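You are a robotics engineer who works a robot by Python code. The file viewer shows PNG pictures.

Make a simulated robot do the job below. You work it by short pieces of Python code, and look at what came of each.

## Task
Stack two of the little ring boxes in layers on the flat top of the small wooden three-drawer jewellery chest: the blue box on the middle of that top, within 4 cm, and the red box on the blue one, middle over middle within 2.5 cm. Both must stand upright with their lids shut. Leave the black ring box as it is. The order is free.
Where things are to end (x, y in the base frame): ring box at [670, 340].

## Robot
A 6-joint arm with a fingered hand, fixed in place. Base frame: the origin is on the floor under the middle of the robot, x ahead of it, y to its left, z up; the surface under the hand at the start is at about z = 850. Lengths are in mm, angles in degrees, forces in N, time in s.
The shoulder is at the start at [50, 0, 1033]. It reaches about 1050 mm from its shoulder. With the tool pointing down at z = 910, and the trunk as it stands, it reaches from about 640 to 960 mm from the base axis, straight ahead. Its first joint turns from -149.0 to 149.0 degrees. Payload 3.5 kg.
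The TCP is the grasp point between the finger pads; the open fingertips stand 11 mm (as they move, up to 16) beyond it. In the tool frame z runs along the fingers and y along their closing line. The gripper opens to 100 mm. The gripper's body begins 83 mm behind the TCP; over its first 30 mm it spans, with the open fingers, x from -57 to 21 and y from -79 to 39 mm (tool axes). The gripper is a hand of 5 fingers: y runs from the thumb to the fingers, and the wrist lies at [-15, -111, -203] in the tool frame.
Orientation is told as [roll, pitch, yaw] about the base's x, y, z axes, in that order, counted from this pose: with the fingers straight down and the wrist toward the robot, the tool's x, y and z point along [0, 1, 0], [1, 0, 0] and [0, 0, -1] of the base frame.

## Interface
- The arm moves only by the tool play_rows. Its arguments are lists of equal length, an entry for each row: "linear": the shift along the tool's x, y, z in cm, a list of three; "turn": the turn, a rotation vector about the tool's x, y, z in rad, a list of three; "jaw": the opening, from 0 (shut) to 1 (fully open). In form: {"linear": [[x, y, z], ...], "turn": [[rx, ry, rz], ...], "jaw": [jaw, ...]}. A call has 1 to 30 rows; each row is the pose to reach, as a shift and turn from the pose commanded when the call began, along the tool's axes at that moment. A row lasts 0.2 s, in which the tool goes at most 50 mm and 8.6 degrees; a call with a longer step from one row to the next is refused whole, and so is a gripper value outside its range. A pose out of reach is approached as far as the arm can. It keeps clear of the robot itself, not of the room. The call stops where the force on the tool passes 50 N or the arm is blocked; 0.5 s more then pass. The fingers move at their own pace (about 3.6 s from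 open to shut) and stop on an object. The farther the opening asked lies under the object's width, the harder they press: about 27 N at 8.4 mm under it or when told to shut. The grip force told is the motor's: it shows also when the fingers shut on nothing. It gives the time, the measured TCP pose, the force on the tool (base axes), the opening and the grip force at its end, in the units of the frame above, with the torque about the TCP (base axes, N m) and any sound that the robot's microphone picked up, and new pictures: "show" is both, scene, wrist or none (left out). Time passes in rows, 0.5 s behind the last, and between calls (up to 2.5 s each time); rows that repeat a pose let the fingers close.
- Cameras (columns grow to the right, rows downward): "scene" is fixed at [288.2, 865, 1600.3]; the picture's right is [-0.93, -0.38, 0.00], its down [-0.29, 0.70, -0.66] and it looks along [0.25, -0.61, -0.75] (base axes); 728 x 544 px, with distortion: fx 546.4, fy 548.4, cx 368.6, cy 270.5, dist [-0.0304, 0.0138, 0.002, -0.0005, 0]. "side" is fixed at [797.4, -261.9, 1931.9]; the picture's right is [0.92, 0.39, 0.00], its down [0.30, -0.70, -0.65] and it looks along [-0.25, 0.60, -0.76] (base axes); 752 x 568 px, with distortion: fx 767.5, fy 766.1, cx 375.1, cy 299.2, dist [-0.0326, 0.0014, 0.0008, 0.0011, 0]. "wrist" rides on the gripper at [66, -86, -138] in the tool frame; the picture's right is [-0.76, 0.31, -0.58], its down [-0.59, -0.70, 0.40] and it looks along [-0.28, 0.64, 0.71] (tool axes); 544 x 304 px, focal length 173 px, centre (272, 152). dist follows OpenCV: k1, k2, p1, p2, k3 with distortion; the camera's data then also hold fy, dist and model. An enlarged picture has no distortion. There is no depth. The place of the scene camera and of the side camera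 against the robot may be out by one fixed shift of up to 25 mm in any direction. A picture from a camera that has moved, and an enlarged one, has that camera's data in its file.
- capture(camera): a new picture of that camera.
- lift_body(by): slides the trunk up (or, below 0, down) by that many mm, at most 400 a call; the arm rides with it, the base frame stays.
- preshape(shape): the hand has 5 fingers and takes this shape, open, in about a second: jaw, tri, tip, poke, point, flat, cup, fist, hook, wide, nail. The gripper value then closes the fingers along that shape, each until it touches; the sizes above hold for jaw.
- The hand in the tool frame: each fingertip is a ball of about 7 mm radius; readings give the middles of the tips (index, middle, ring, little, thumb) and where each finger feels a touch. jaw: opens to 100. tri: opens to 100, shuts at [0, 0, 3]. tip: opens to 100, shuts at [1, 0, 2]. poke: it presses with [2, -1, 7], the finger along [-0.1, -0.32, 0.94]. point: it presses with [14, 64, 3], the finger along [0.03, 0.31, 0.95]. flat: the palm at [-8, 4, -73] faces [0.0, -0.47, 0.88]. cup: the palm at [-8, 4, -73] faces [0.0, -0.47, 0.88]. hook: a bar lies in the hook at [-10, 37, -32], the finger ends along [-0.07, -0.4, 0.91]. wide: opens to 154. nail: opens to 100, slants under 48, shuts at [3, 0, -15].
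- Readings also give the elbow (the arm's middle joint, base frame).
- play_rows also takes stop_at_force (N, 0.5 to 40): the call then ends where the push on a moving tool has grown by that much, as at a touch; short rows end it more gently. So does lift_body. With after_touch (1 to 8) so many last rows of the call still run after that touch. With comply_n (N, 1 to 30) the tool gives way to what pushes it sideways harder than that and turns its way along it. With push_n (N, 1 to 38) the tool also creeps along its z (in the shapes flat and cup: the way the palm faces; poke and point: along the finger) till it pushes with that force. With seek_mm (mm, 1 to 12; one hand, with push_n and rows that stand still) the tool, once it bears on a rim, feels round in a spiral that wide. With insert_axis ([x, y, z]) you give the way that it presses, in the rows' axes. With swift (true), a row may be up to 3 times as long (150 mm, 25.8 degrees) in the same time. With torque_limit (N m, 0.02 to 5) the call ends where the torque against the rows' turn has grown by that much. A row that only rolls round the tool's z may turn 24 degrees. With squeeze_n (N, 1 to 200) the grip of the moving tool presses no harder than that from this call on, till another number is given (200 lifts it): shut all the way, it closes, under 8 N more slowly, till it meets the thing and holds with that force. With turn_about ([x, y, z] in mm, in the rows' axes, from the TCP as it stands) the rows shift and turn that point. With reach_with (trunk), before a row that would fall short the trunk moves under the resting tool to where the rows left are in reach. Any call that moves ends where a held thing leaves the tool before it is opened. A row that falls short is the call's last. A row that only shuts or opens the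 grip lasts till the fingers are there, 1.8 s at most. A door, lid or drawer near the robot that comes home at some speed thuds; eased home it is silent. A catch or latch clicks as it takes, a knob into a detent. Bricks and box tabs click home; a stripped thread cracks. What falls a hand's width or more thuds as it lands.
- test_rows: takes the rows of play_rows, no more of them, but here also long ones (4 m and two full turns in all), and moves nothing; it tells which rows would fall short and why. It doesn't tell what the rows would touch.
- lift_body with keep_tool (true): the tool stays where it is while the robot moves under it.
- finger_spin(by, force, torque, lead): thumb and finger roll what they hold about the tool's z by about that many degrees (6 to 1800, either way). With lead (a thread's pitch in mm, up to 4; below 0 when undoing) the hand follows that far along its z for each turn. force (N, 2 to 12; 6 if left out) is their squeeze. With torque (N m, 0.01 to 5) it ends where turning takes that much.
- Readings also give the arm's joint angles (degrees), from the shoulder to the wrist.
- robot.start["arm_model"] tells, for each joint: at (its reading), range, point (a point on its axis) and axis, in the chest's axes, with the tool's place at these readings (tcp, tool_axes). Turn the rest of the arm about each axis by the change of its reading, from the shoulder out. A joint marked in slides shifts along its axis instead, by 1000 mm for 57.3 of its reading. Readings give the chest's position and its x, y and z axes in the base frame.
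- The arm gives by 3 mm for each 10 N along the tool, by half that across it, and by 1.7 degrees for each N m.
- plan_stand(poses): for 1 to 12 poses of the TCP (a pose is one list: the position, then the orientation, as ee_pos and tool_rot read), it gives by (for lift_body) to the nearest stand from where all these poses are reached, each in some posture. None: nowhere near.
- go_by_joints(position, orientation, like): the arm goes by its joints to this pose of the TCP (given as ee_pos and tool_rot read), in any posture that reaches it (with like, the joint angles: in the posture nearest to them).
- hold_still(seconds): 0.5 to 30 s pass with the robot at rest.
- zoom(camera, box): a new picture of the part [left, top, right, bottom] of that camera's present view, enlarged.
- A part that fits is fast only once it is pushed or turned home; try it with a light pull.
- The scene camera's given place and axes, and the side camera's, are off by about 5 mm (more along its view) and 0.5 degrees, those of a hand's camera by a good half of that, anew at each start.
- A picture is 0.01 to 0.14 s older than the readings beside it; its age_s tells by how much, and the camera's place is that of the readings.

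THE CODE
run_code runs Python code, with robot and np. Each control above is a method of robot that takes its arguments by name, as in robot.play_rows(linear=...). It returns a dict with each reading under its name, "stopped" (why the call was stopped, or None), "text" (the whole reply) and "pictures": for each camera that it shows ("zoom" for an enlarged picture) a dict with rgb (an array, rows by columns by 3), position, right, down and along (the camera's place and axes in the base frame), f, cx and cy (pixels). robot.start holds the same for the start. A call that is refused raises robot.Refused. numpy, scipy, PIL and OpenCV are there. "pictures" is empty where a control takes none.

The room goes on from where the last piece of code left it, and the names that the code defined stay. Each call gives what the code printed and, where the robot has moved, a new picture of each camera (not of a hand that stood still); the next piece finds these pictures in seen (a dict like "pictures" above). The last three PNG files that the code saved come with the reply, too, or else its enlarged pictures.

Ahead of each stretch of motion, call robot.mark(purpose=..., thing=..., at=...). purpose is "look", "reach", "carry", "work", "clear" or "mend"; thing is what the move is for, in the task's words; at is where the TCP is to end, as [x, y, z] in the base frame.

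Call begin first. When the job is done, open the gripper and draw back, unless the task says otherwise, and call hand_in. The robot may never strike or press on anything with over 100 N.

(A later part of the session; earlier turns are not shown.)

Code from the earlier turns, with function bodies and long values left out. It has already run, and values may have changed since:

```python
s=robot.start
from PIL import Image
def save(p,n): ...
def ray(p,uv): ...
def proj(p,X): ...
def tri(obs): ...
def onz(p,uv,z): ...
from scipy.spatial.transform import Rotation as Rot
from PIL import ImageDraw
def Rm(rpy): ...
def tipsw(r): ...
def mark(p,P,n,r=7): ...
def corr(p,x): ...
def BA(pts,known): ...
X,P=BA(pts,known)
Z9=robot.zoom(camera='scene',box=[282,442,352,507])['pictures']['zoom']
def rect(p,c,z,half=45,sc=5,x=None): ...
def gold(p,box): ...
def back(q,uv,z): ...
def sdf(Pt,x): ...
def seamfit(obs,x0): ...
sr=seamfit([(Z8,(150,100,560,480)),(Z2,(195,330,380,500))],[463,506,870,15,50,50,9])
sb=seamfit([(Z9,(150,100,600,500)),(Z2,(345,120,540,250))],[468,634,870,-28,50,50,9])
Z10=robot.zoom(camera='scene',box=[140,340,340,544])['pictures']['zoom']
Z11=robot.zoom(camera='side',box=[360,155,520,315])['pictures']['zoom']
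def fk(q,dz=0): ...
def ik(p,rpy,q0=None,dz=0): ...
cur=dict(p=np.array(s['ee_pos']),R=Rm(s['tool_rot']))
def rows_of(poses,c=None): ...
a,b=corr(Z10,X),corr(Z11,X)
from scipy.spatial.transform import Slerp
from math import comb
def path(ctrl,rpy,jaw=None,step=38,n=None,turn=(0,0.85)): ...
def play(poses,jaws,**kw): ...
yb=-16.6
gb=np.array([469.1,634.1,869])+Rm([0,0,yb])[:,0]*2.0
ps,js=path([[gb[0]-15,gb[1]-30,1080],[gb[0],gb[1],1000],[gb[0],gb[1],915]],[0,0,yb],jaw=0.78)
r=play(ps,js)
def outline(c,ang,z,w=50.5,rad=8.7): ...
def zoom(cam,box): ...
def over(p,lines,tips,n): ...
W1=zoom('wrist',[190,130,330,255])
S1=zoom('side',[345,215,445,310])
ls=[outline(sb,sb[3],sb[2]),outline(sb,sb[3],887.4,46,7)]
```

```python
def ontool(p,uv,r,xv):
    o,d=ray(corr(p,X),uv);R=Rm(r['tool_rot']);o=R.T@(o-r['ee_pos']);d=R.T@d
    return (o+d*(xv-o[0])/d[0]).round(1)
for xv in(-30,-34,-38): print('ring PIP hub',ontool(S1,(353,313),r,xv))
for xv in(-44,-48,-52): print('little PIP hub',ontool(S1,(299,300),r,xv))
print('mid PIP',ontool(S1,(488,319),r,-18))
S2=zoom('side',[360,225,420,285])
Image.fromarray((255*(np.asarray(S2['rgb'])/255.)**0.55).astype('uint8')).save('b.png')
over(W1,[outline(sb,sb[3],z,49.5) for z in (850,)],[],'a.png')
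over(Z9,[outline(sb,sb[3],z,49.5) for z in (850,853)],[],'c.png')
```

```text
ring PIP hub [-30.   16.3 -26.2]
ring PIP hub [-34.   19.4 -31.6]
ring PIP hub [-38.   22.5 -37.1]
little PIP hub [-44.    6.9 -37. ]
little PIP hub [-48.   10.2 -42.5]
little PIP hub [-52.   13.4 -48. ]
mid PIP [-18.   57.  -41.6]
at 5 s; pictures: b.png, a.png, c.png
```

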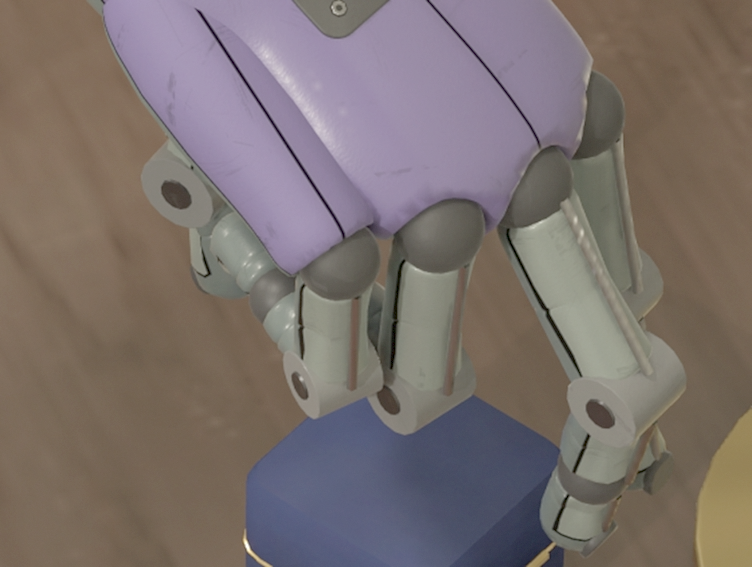

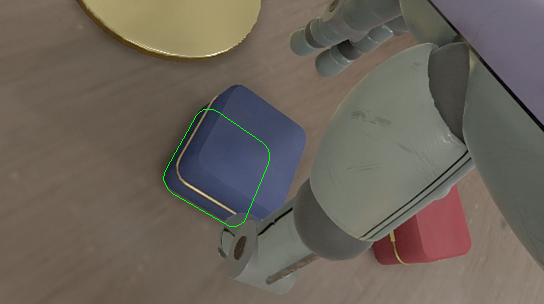

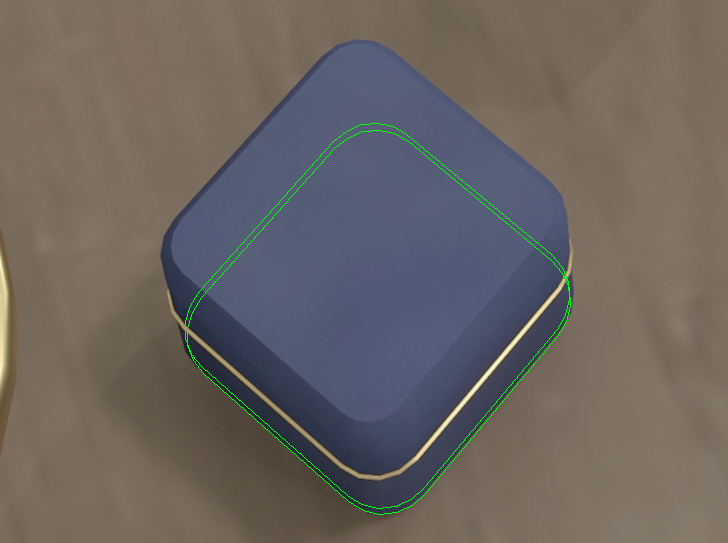

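```python
gb=np.array([469.1,634.1,866.5])-Rm([0,0,yb])[:,0]*0.8
robot.mark(purpose='reach',thing='blue ring box',at=gb.round(1).tolist())
ps,js=path([[gb[0],gb[1],895],gb],[0,0,yb],n=5)
r=play(ps+[ps[-1]],js+[0.0],squeeze_n=12)
W1=zoom('wrist',[210,110,360,255]);S1=zoom('side',[345,225,445,320])
over(W1,ls,tipsw(r),'a.png');over(S1,ls,tipsw(r),'b.png')
```

```text
time: 8.8
ee_pos: [467.8, 631.8, 868.9]
tool_rot: [-0.1, 0.0, -16.6]
force: [0.3, 0.4, -0.1]
wrist_torque: [-0.01, -0.02, -0.01]
opening: 42.8
gripper_force: 12.2
shape: tri
fingertips: [[8.9, 26.4, 3.1], [-9.4, 26.9, 4.3], [-23.5, -19.4, -48.3], [-31.8, -17.3, -56.7], [-0.6, -33.4, 3.2]]
touch: [[8.6, 21.6, 3.7], [-9.3, 22.4, 3.8], -, -, [0.4, -27.9, 3.7]]
joint angles: [-64.7, 93.2, 0.0, 13.6, -36.5, -87.3, 81.1]
elbow: [313.3, 559.0, 1067.6]
joints allow a turn about the tool's z of: [50.0, -140.0]
trunk travel left (down, up): [-528.0, 182.0]
chest position: [0.4, 1.6, 1032.1]
chest axes: [[1.0, 0.0, -0.0002], [0.0, 1.0, -0.0022], [0.0002, 0.0022, 1.0]]
at 9 s; pictures: scene, wrist, side, a.png, b.png
```

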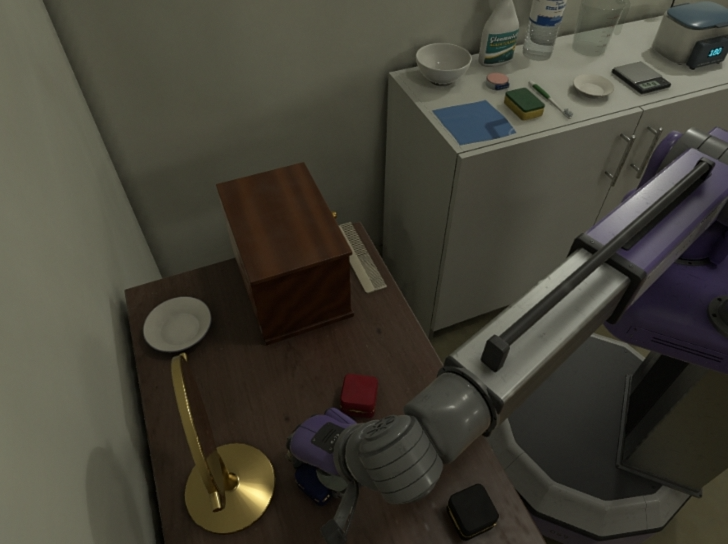

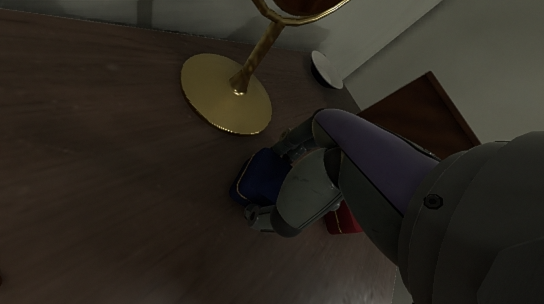

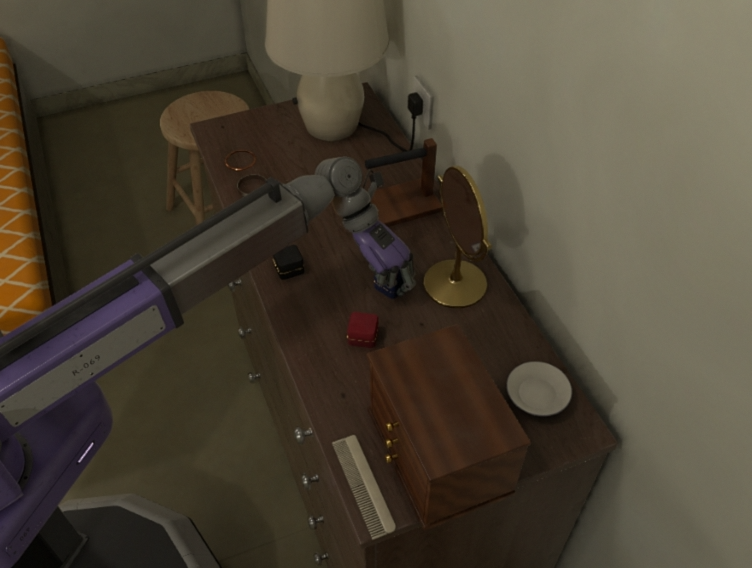

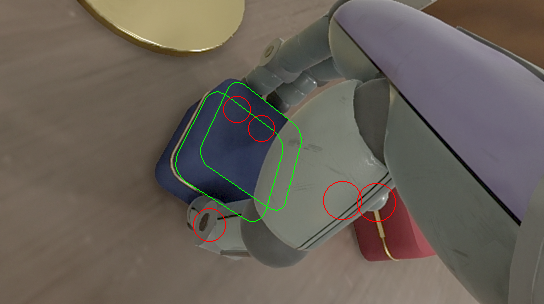

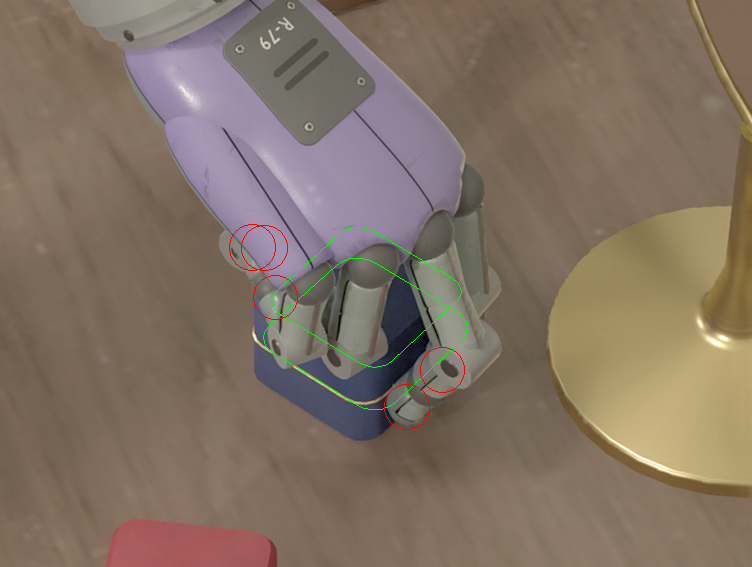

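```python
yp=44.5;Rp=Rm([0,0,yp]);CC=np.array([668.3,339.3,1011.])
pb=CC+3*Rp[:,1]-1.5*Rp[:,0]+[0,0,19]
def chest_d(p):
    d=(np.array(p)-CC)@Rp;return round(max(abs(d[0])-113,abs(d[1])-76))
p0=cur['p']
ps,js=path([[p0[0],p0[1],1060],[500,585,1140],[pb[0],pb[1],1130],[pb[0],pb[1],1043]],[0,0,yp],step=40,turn=(0.1,0.9))
print([(chest_d(p),round(p[2])) for p,R in ps])
assert all(p[2]>1042 for p,R in ps if chest_d(p)<110)
robot.mark(purpose='carry',thing='blue ring box',at=pb.round(1).tolist())
r=play(ps,js)
def held(r,off,dz): 
    c=np.array(r['ee_pos'])+Rm(r['tool_rot'])@[off[0],off[1],0];y=r['tool_rot'][2]
    return [outline(c,y,c[2]-dz+20.3),outline(c,y,c[2]-dz,49.5)]
W1=zoom('wrist',[210,110,360,255]);S1=zoom('side',[390,330,510,440]);C1=zoom('scene',[230,150,340,250])
h=held(r,(1.5,-3),19)
for z,n in((W1,'a'),(S1,'b'),(C1,'c')): over(z,h,tipsw(r),n+'.png')
```

```text
[(236, 870), (236, 880), (236, 896), (235, 918), (232, 943), (226, 972), (215, 1003), (197, 1033), (172, 1060), (141, 1081), (105, 1094), (69, 1103), (32, 1106), (-2, 1105), (-34, 1100), (-63, 1093), (-68, 1082), (-71, 1069), (-73, 1056), (-73, 1047), (-73, 1043)]
time: 13.3
ee_pos: [671.6, 338.6, 1042.5]
tool_rot: [0.2, 0.2, 44.2]
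force: [0.1, 0.7, 0.0]
wrist_torque: [0.02, 0.03, 0.01]
opening: 42.4
gripper_force: 11.7
shape: tri
fingertips: [[8.9, 26.4, 3.1], [-9.4, 26.9, 4.3], [-21.8, -19.4, -53.8], [-30.6, -17.8, -62.2], [1.0, -33.1, 2.8]]
touch: [[9.5, 22.8, 3.5], [-7.1, 22.1, 4.2], -, -, [1.9, -28.7, 3.6]]
joint angles: [-24.3, 109.4, 0.0, 9.3, 12.3, -74.6, -19.4]
elbow: [515.8, 209.5, 1211.6]
joints allow a turn about the tool's z of: [110.0, -40.0]
trunk travel left (down, up): [-528.0, 182.0]
chest position: [1.6, 1.1, 1032.8]
chest axes: [[1.0, 0.0, -0.0008], [0.0, 1.0, -0.0014], [0.0008, 0.0014, 1.0]]
at 13 s; pictures: scene, wrist, side, a.png, b.png, c.png
```

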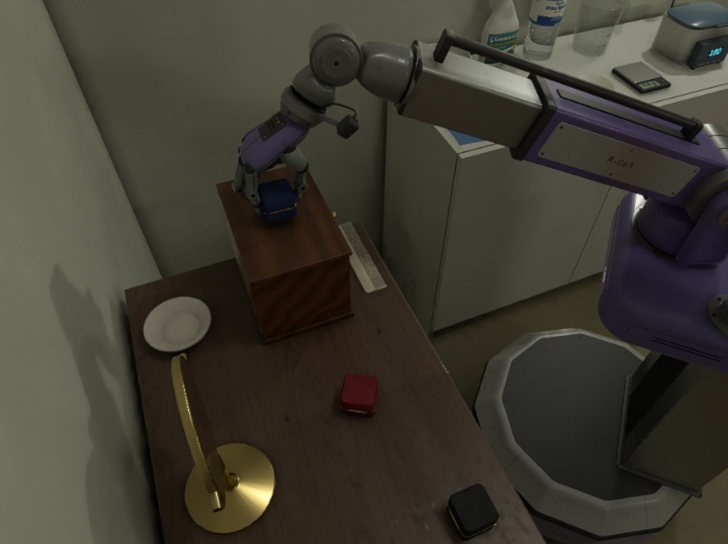

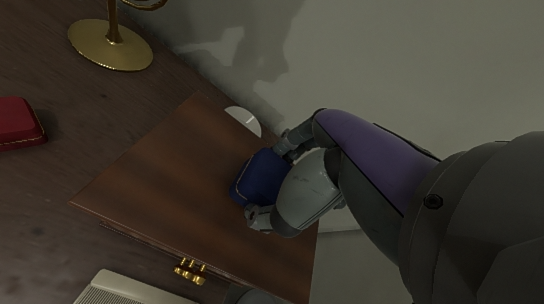

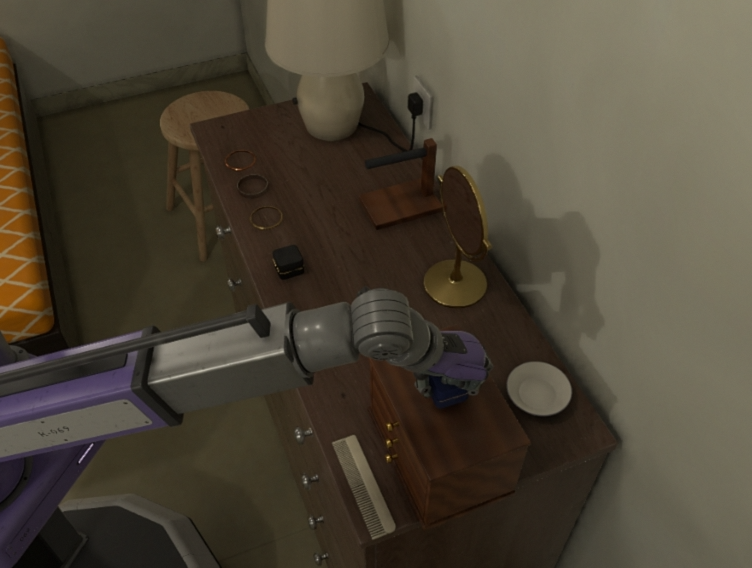

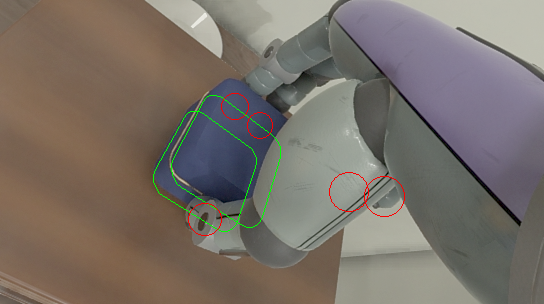

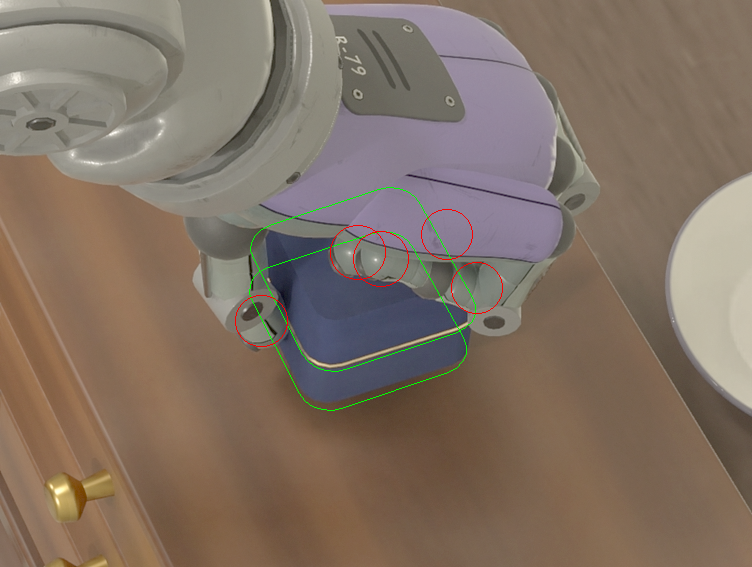

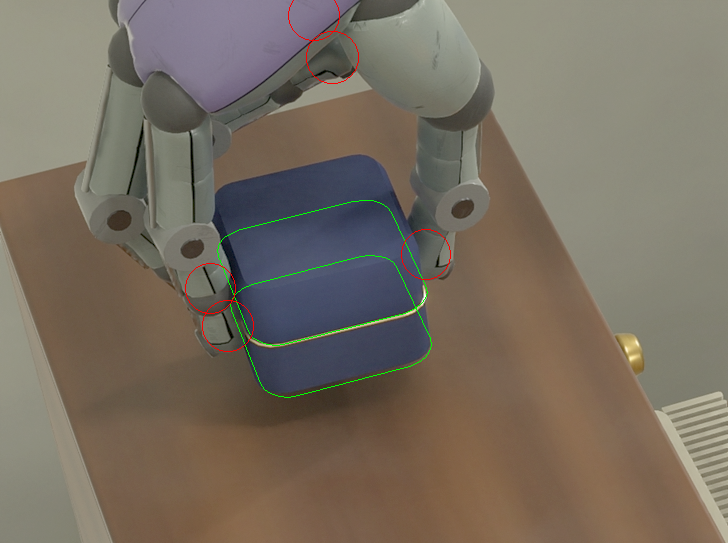

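```python
ps=[(np.array([pb[0],pb[1],z]),Rp) for z in(1039,1035.5,1033,1031,1029.5,1028,1027)]
r=play(ps,[0.0]*len(ps),stop_at_force=2.5)
```

```text
time: 15.4
ee_pos: [672.5, 339.8, 1029.6]
tool_rot: [0.0, 0.2, 44.4]
force: [0.1, -0.7, 0.4]
wrist_torque: [0.0, -0.04, -0.01]
opening: 42.4
gripper_force: 12.0
shape: tri
fingertips: [[8.9, 26.4, 3.1], [-9.4, 26.9, 4.3], [-23.6, -19.1, -54.9], [-32.8, -17.6, -62.1], [1.0, -33.1, 2.8]]
touch: [[8.8, 23.4, 3.0], [-9.1, 23.2, 4.3], -, -, [1.0, -27.2, 2.9]]
joint angles: [-24.3, 108.3, 0.0, 9.1, 12.5, -73.6, -19.9]
elbow: [515.4, 209.8, 1202.9]
joints allow a turn about the tool's z of: [110.0, -40.0]
trunk travel left (down, up): [-528.0, 182.0]
chest position: [1.5, 1.0, 1032.8]
chest axes: [[1.0, 0.0, -0.0007], [0.0, 1.0, -0.0013], [0.0007, 0.0013, 1.0]]
stopped in row 7: the force on the tool changed by as much as was asked; the commanded pose now lies on the row's line, as far along as the tool got
at 15 s; pictures: scene, wrist, side
```

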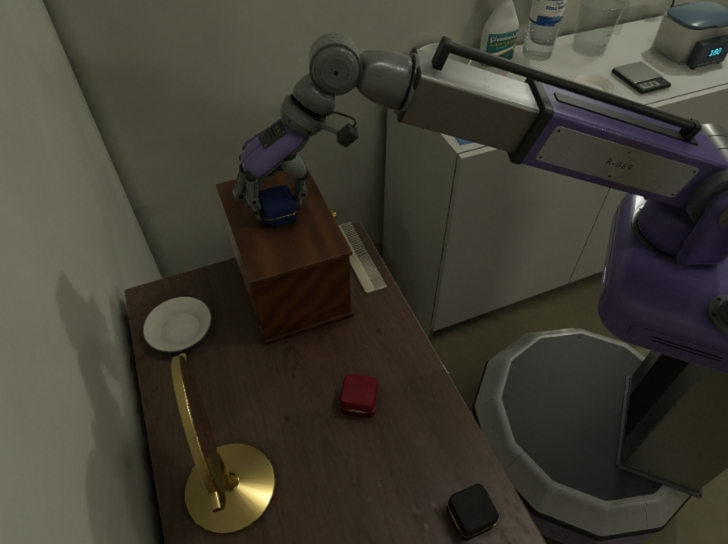

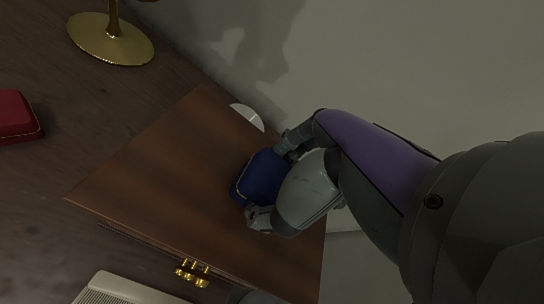

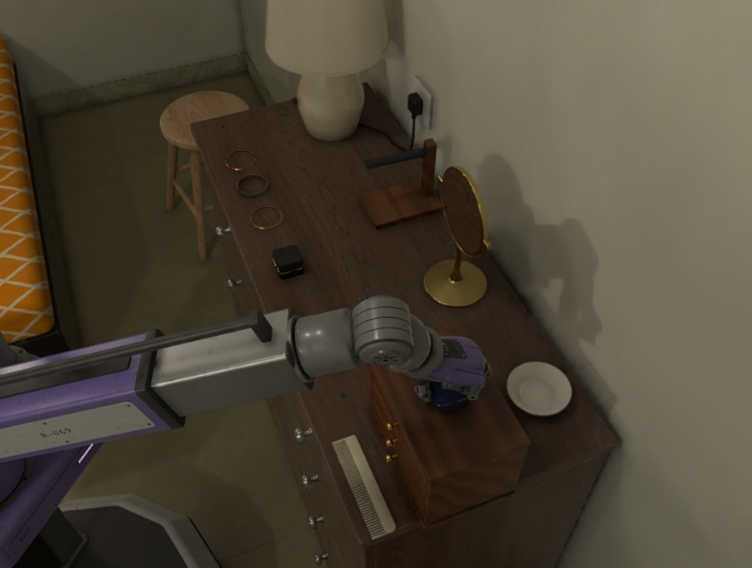

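```python
cur.update(p=np.array([pb[0],pb[1],1029.6]),R=Rp)
robot.mark(purpose='clear',thing='blue ring box',at=[round(pb[0],1),round(pb[1],1),1078])
ps,js=path([[pb[0],pb[1],1078]],[0,0,yp],jaw=0.76,n=4)
r=play([(cur['p'],Rp)]+ps,[0.76]+js)
assert not r['stopped'] and r['opening']>70
yr=14.3;Rr=Rm([0,0,yr])
gr=np.array([sr[0],sr[1],866.5])+2.5*Rr[:,1]
p0=cur['p']
ps,js=path([[610,385,1125],[470,500,1140],[gr[0],gr[1],1060],[gr[0],gr[1],915]],[0,0,yr],step=42)
print([(chest_d(p),round(p[2])) for p,R in ps])
assert all(p[2]>1040 for p,R in ps if chest_d(p)<105)
robot.mark(purpose='reach',thing='red ring box',at=gr.round(1).tolist())
r=play(ps,js)
lr=[outline(sr,sr[3],sr[2]),outline(sr,sr[3],887.8,46,7)]
W1=zoom('wrist',[190,130,330,255]);over(W1,lr,tipsw(r),'a.png')
B1=zoom('scene',[245,178,315,238]);B2=zoom('side',[410,355,490,425])
save(B1,'b.png');save(B2,'c.png')
```

```text
time: 18.1
ee_pos: [671.8, 339.2, 1074.9]
tool_rot: [0.0, 0.3, 44.4]
force: [1.0, -0.2, 0.5]
wrist_torque: [0.01, -0.05, -0.03]
opening: 76.7
gripper_force: 0.0
shape: tri
fingertips: [[8.8, 44.4, 2.7], [-8.8, 45.3, 3.6], [-22.6, -17.3, -41.5], [-32.7, -15.1, -48.9], [-0.2, -45.5, 3.0]]
joint angles: [-24.3, 112.3, 0.0, 10.0, 12.2, -77.5, -19.1]
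elbow: [518.0, 212.4, 1239.2]
joints allow a turn about the tool's z of: [110.0, -40.0]
trunk travel left (down, up): [-528.0, 182.0]
chest position: [1.6, 1.1, 1032.8]
chest axes: [[1.0, 0.0, -0.0007], [0.0, 1.0, -0.0013], [0.0007, 0.0013, 1.0]]
[(-74, 1081), (-76, 1087), (-73, 1096), (-48, 1104), (-14, 1110), (24, 1111), (64, 1105), (100, 1087), (127, 1057), (140, 1021), (145, 987), (147, 958), (148, 935), (148, 920), (148, 915)]
time: 21.5
ee_pos: [465.6, 503.6, 917.0]
tool_rot: [-0.1, -0.2, 14.3]
force: [-0.3, 0.7, 0.0]
wrist_torque: [-0.02, 0.0, -0.02]
opening: 76.7
gripper_force: 0.1
shape: tri
fingertips: [[8.8, 44.4, 2.7], [-8.8, 45.3, 3.6], [-22.6, -17.3, -41.5], [-32.7, -15.1, -48.9], [-0.2, -45.5, 3.0]]
joint angles: [-55.9, 98.9, 0.0, 4.7, -25.1, -71.2, 43.9]
elbow: [306.7, 377.4, 1103.6]
joints allow a turn about the tool's z of: [70.0, -100.0]
trunk travel left (down, up): [-528.0, 182.0]
chest position: [0.7, 1.8, 1032.6]
chest axes: [[1.0, 0.0, -0.0002], [0.0, 1.0, -0.0018], [0.0002, 0.0018, 1.0]]
at 21 s; pictures: scene, wrist, side, a.png, b.png, c.png
```

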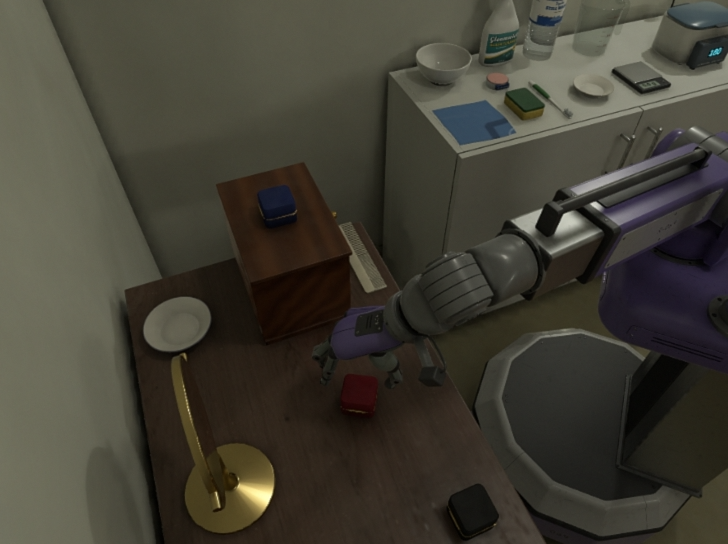

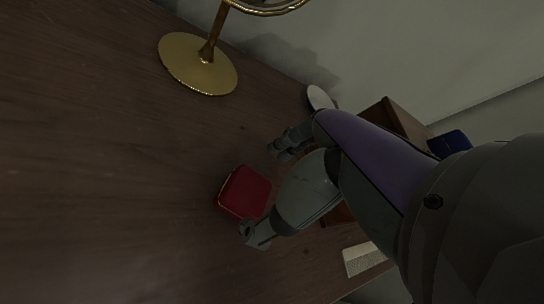

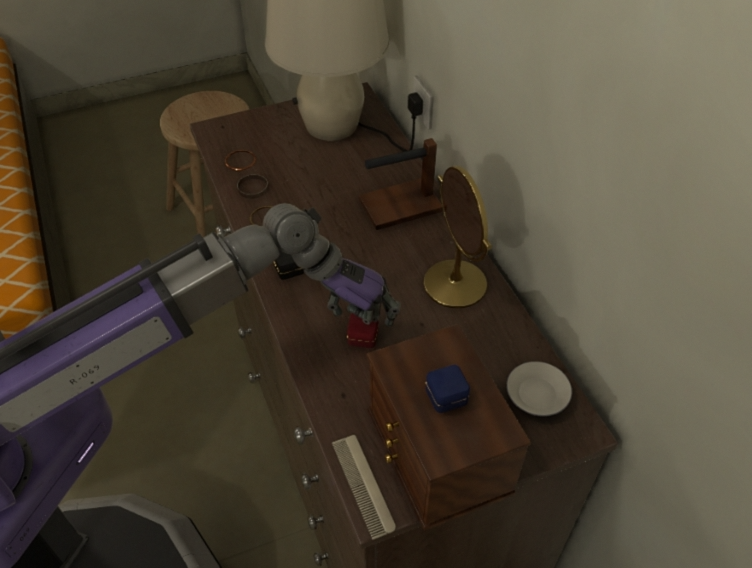

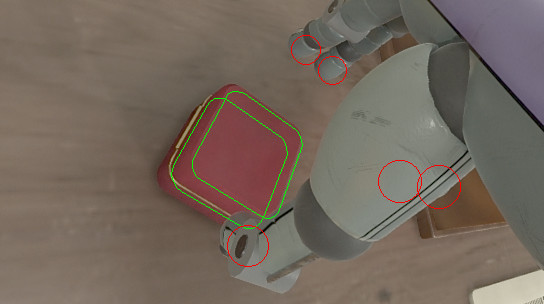

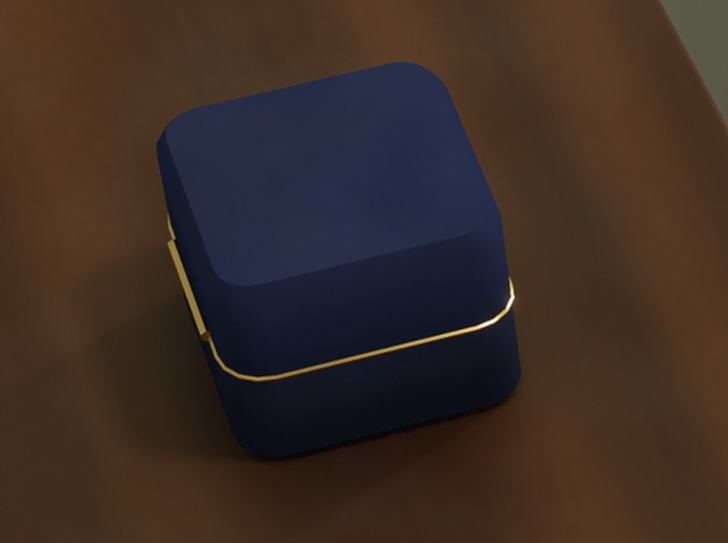

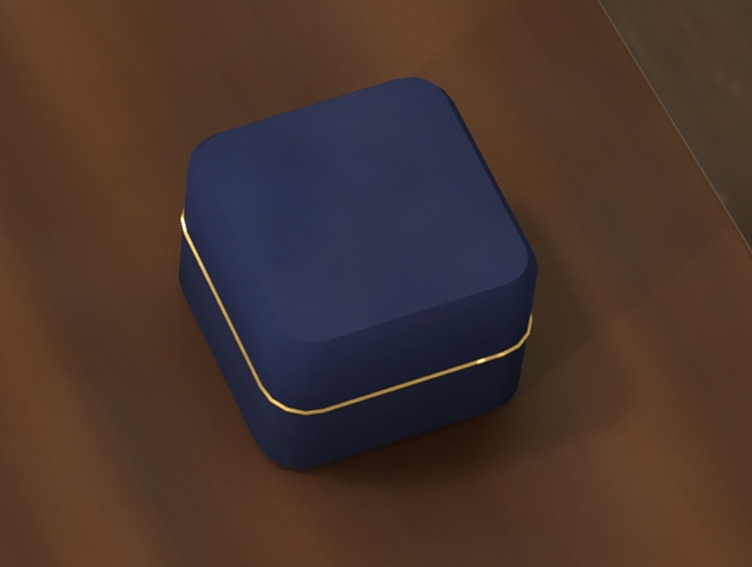

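```python
sb2=seamfit([(B1,(215,270,530,400)),(B2,(170,200,545,430))],[668,339,1031,44.5,50,50,9])
ps,js=path([gr],[0,0,yr],n=5)
r=play(ps+[ps[-1]],js+[0.0],squeeze_n=12)
C1=zoom('scene',[315,355,405,430]);S1=zoom('side',[320,285,410,360])
over(C1,lr,tipsw(r),'a.png');over(S1,lr,tipsw(r),'b.png')
```

```text
[1079, 1761] [ 668.9  339.1 1031.8   43.    50.5   50.2    8.5] 0.1038508249939759
time: 24.8
ee_pos: [465.8, 504.1, 867.4]
tool_rot: [-0.1, -0.2, 14.3]
force: [0.6, -0.3, 1.4]
wrist_torque: [0.0, 0.03, 0.0]
opening: 43.3
gripper_force: 12.0
shape: tri
fingertips: [[9.6, 25.5, 4.0], [-9.7, 27.2, 4.1], [-23.1, -18.4, -46.1], [-31.2, -17.3, -56.0], [0.1, -33.1, 2.6]]
touch: [[8.1, 21.9, 3.6], [-9.4, 21.9, 4.0], -, -, [-0.4, -27.2, 3.1]]
joint angles: [-56.0, 93.9, 0.0, 4.4, -25.9, -66.7, 46.3]
elbow: [306.5, 376.6, 1062.9]
joints allow a turn about the tool's z of: [80.0, -100.0]
trunk travel left (down, up): [-528.0, 182.0]
chest position: [0.7, 1.8, 1032.6]
chest axes: [[1.0, 0.0, -0.0002], [0.0, 1.0, -0.0018], [0.0002, 0.0018, 1.0]]
at 25 s; pictures: scene, wrist, side, a.png, b.png
```

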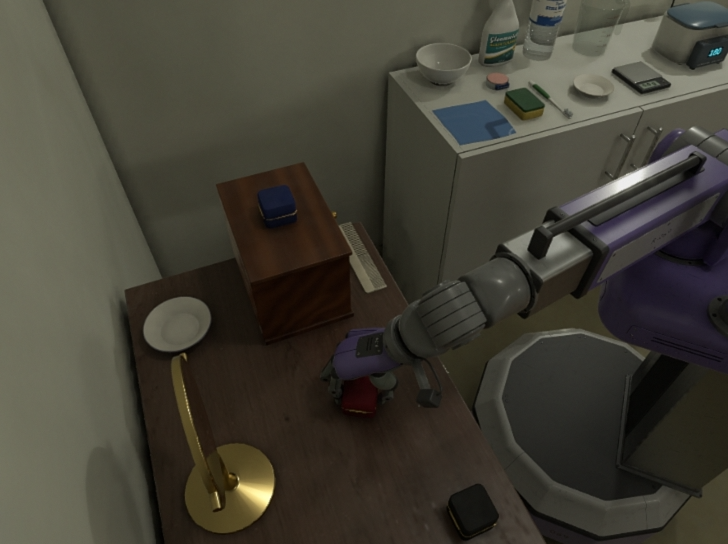

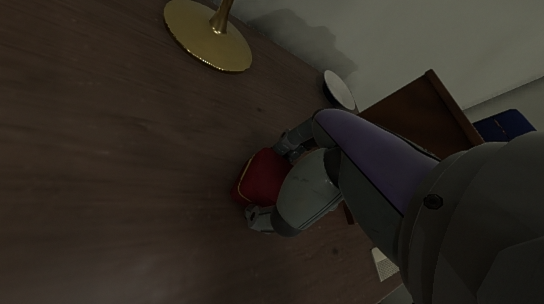

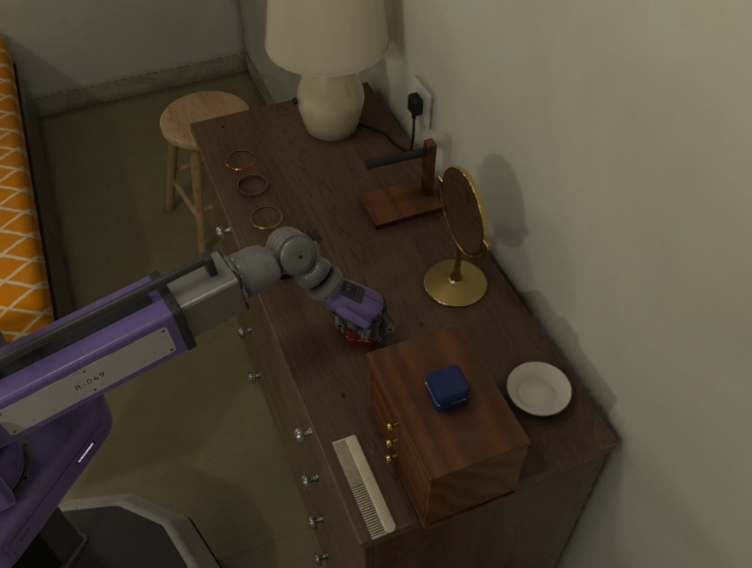

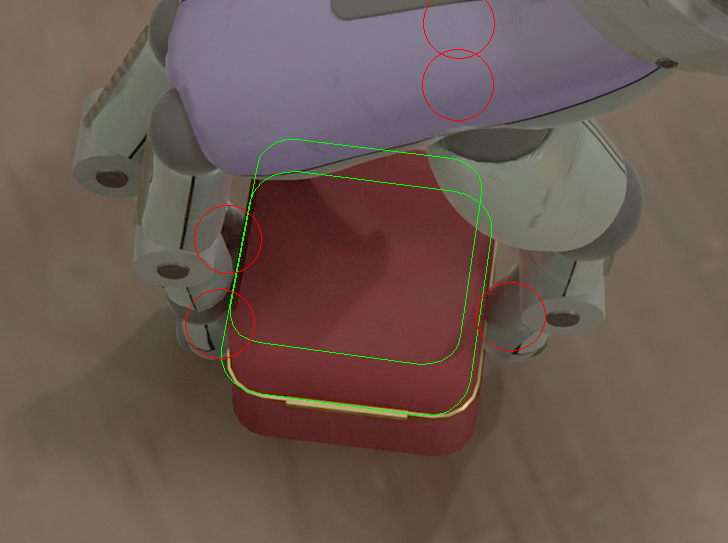

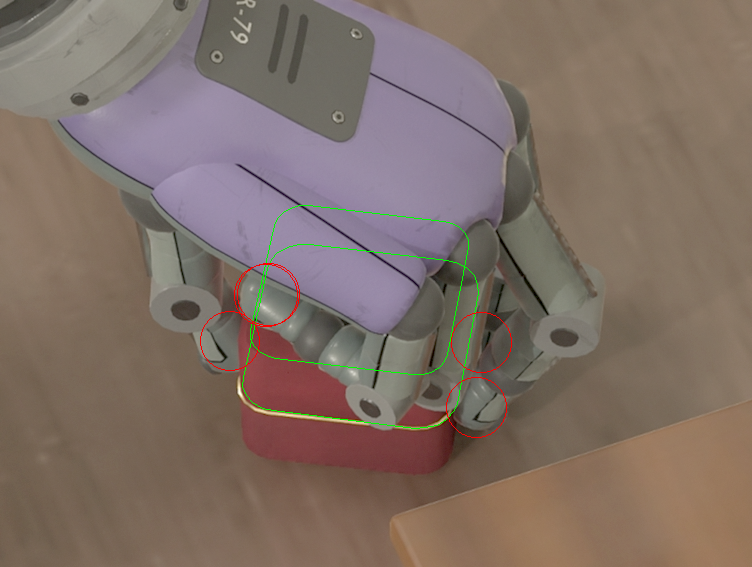

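```python
y2=43.5;R2=Rm([0,0,y2])
pr=np.array([pb[0],pb[1],1066.5]);p0=cur['p']
ps,js=path([[p0[0],p0[1],1080],[p0[0]+5,p0[1]-5,1180],[pr[0],pr[1],1160],[pr[0],pr[1],1080]],[0,0,y2],step=40,turn=(0.1,0.9))
print([(chest_d(p),round(np.linalg.norm(p[:2]-pr[:2])),round(p[2])) for p,R in ps])
assert all(p[2]>1045 for p,R in ps if chest_d(p)<110)
robot.mark(purpose='carry',thing='red ring box',at=pr.round(1).tolist())
r=play(ps,js)
B1=zoom('scene',[235,155,320,235]);B2=zoom('side',[410,340,495,425])
save(B1,'a.png');save(B2,'b.png')
```

```text
[(148, 264, 870), (148, 264, 882), (148, 264, 900), (147, 264, 923), (146, 262, 951), (144, 260, 983), (138, 254, 1018), (127, 244, 1053), (109, 225, 1087), (81, 197, 1114), (47, 163, 1131), (11, 126, 1138), (-24, 91, 1138), (-55, 60, 1132), (-75, 33, 1122), (-75, 14, 1109), (-73, 3, 1095), (-73, 0, 1084), (-73, 0, 1080)]
time: 29.3
ee_pos: [671.6, 339.7, 1078.6]
tool_rot: [0.1, -0.1, 43.4]
force: [0.1, -0.1, 0.2]
wrist_torque: [0.01, -0.01, -0.02]
opening: 42.9
gripper_force: 12.3
shape: tri
fingertips: [[9.6, 25.5, 4.0], [-9.7, 27.2, 4.1], [-22.9, -19.9, -54.0], [-31.6, -16.8, -61.7], [0.1, -33.1, 2.6]]
touch: [[9.5, 20.8, 2.9], [-8.6, 22.2, 3.8], -, -, [0.0, -28.3, 3.5]]
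joint angles: [-24.5, 112.5, 0.0, 9.9, 11.6, -76.9, -17.9]
elbow: [515.8, 212.5, 1246.0]
joints allow a turn about the tool's z of: [110.0, -40.0]
trunk travel left (down, up): [-528.0, 182.0]
chest position: [1.0, 2.5, 1031.7]
chest axes: [[1.0, 0.0, -0.0008], [0.0, 1.0, -0.0013], [0.0008, 0.0013, 1.0]]
at 29 s; pictures: scene, wrist, side, a.png, b.png
```

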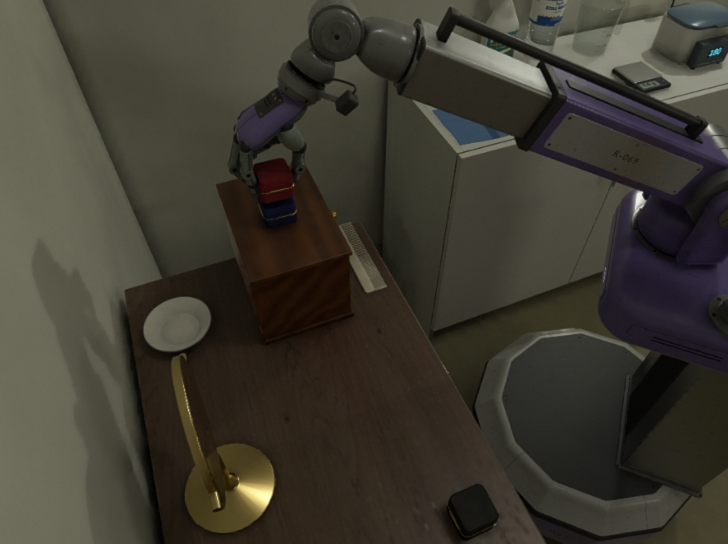

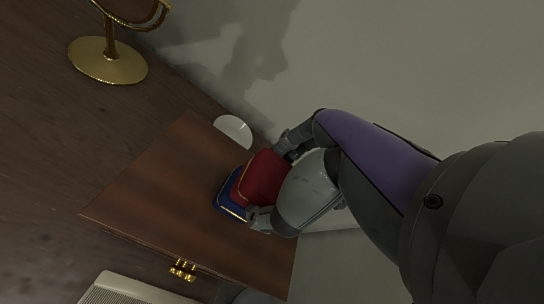

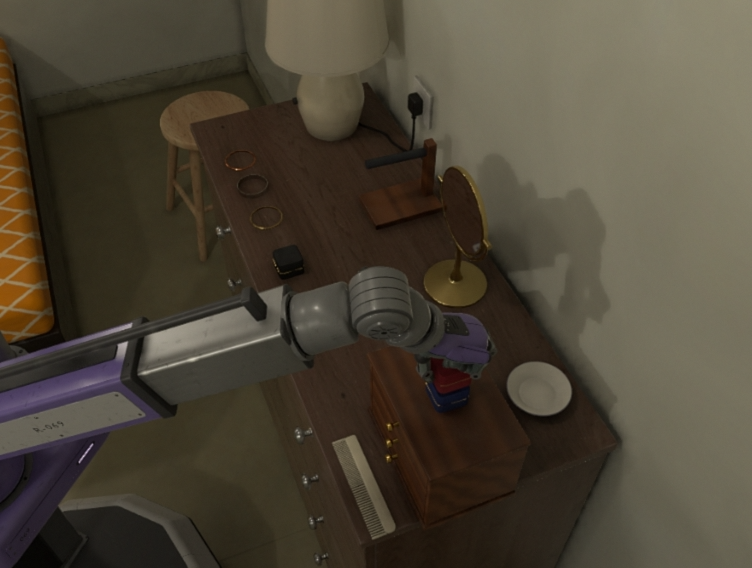

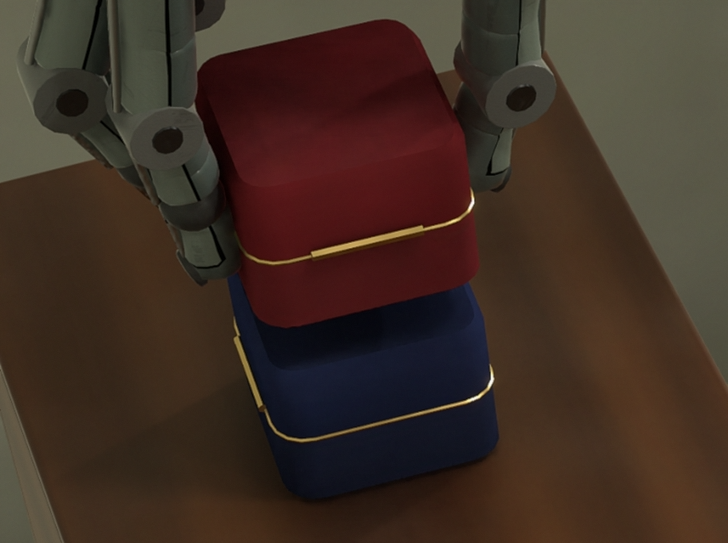

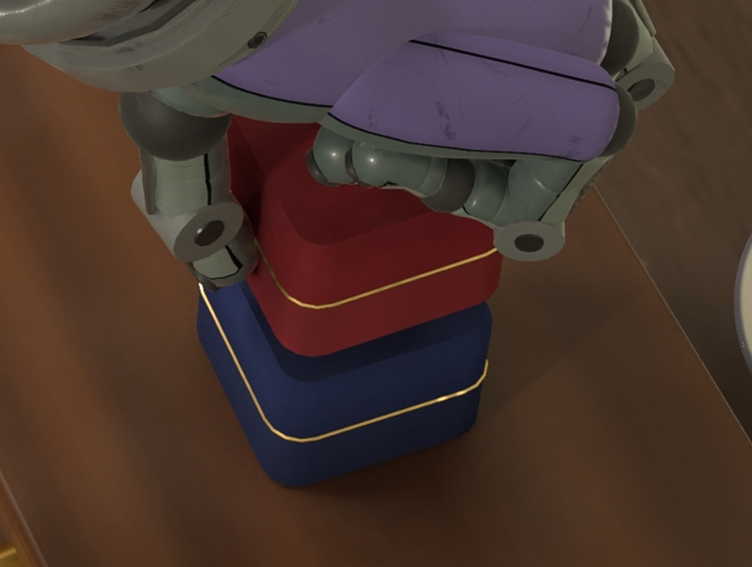

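```python
sr2=seamfit([(B1,(240,230,308,280)),(B1,(428,185,485,240)),(B2,(255,240,500,320))],[668,339,1082,43.5,50,50,9])
d=sb2[:2]-sr2[:2];print(d)
assert np.linalg.norm(d)<6
pr[:2]+=d
ps=[(np.array([pr[0]-d[0]*k,pr[1]-d[1]*k,z]),R2) for z,k in((1076,.5),(1072.5,0),(1070,0),(1068,0),(1066.5,0),(1065,0),(1063.5,0))]
r=play(ps,[0.0]*len(ps),stop_at_force=2.5)
B1=zoom('scene',[235,155,320,235]);save(B1,'a.png')
```

```text
[158, 168, 653] [ 668.7  338.1 1082.2   43.5   50.1   49.7    8.2] 0.24553979442910306
[0.21773368 1.02844938]
time: 31.1
ee_pos: [671.9, 339.8, 1068.1]
tool_rot: [0.0, -0.1, 43.2]
force: [-0.4, 0.7, 0.7]
wrist_torque: [-0.02, 0.04, -0.03]
opening: 42.6
gripper_force: 11.8
shape: tri
fingertips: [[9.6, 25.5, 4.0], [-9.7, 27.2, 4.1], [-23.0, -19.3, -54.9], [-32.1, -16.9, -62.4], [0.1, -33.1, 2.6]]
touch: [[9.5, 22.0, 4.2], [-9.2, 22.3, 3.4], -, -, [0.1, -27.6, 3.7]]
joint angles: [-24.5, 111.5, 0.0, 9.7, 11.6, -76.1, -18.0]
elbow: [514.6, 212.9, 1237.2]
joints allow a turn about the tool's z of: [110.0, -40.0]
trunk travel left (down, up): [-528.0, 182.0]
chest position: [0.9, 2.5, 1031.7]
chest axes: [[1.0, 0.0, -0.0007], [0.0, 1.0, -0.0013], [0.0007, 0.0013, 1.0]]
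stopped in row 6: the force on the tool changed by as much as was asked; the commanded pose now lies on the row's line, as far along as the tool got
at 31 s; pictures: scene, wrist, side, a.png
```

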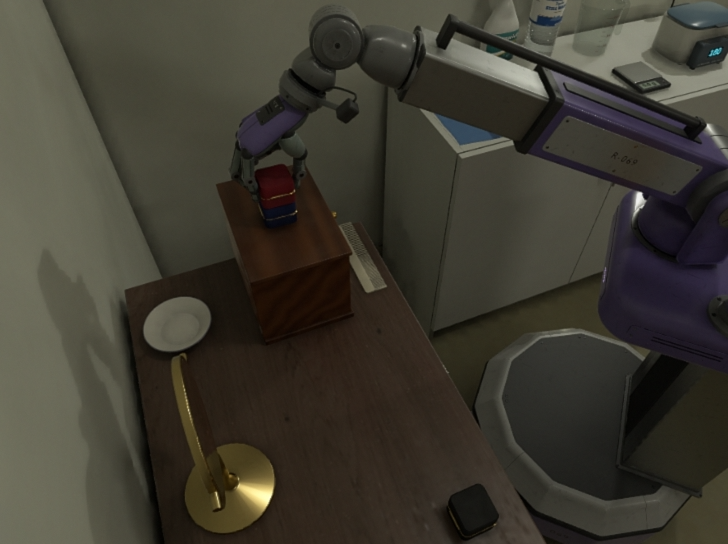

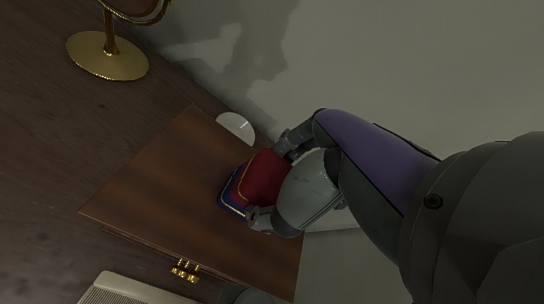

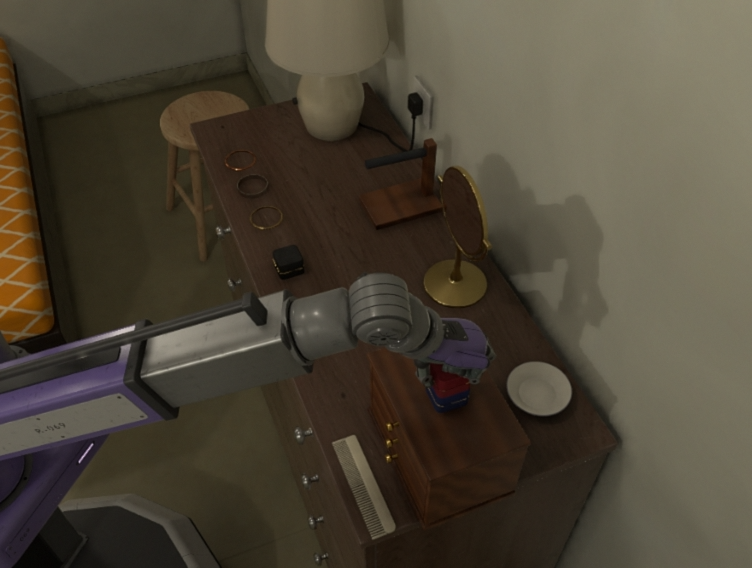

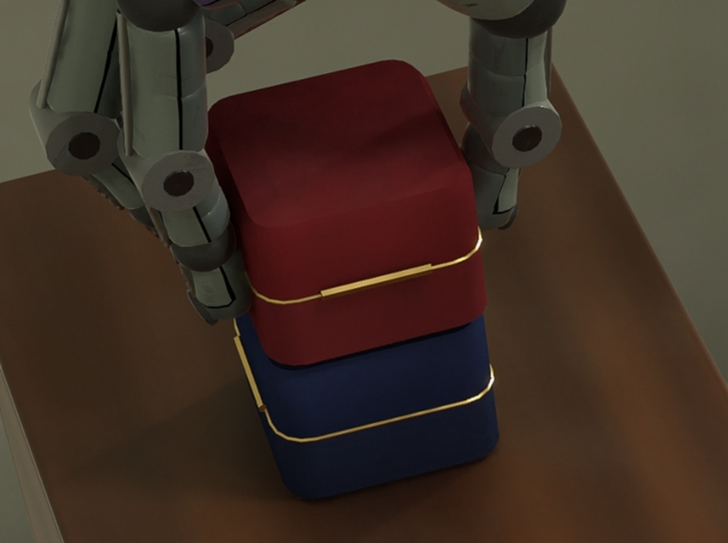

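```python
cur.update(p=np.array([pr[0],pr[1],1068.]),R=R2)
end=np.array([pr[0]-75,pr[1]-45,1200.])
robot.mark(purpose='clear',thing='red ring box',at=end.round(1).tolist())
ps,js=path([[pr[0],pr[1],1140],[pr[0],pr[1],1175],end],[0,0,y2],jaw=0.8,step=32)
r=play([(cur['p'],R2)]+ps,[0.8]+[0.8]*3+[1.0]*(len(ps)-3))
B1=zoom('scene',[235,155,320,235]);B2=zoom('side',[410,340,495,425])
save(B1,'a.png');save(B2,'b.png')
```

```text
time: 34.9
ee_pos: [595.9, 294.8, 1199.1]
tool_rot: [0.0, -0.2, 43.2]
force: [0.0, -0.5, 0.1]
wrist_torque: [-0.05, -0.01, -0.01]
opening: 99.9
gripper_force: 0.0
shape: tri
fingertips: [[8.7, 56.1, -0.1], [-8.7, 57.1, 3.3], [-23.1, -17.3, -40.7], [-32.1, -15.9, -48.8], [-0.2, -58.8, 2.9]]
joint angles: [-23.4, 125.7, 0.0, 8.9, 11.9, -90.1, -16.1]
elbow: [450.9, 172.3, 1347.2]
joints allow a turn about the tool's z of: [90.0, -40.0]
trunk travel left (down, up): [-528.0, 182.0]
chest position: [0.8, 2.4, 1031.7]
chest axes: [[1.0, 0.0, -0.0005], [0.0, 1.0, -0.0012], [0.0005, 0.0012, 1.0]]
at 35 s; pictures: scene, wrist, side, a.png, b.png
```

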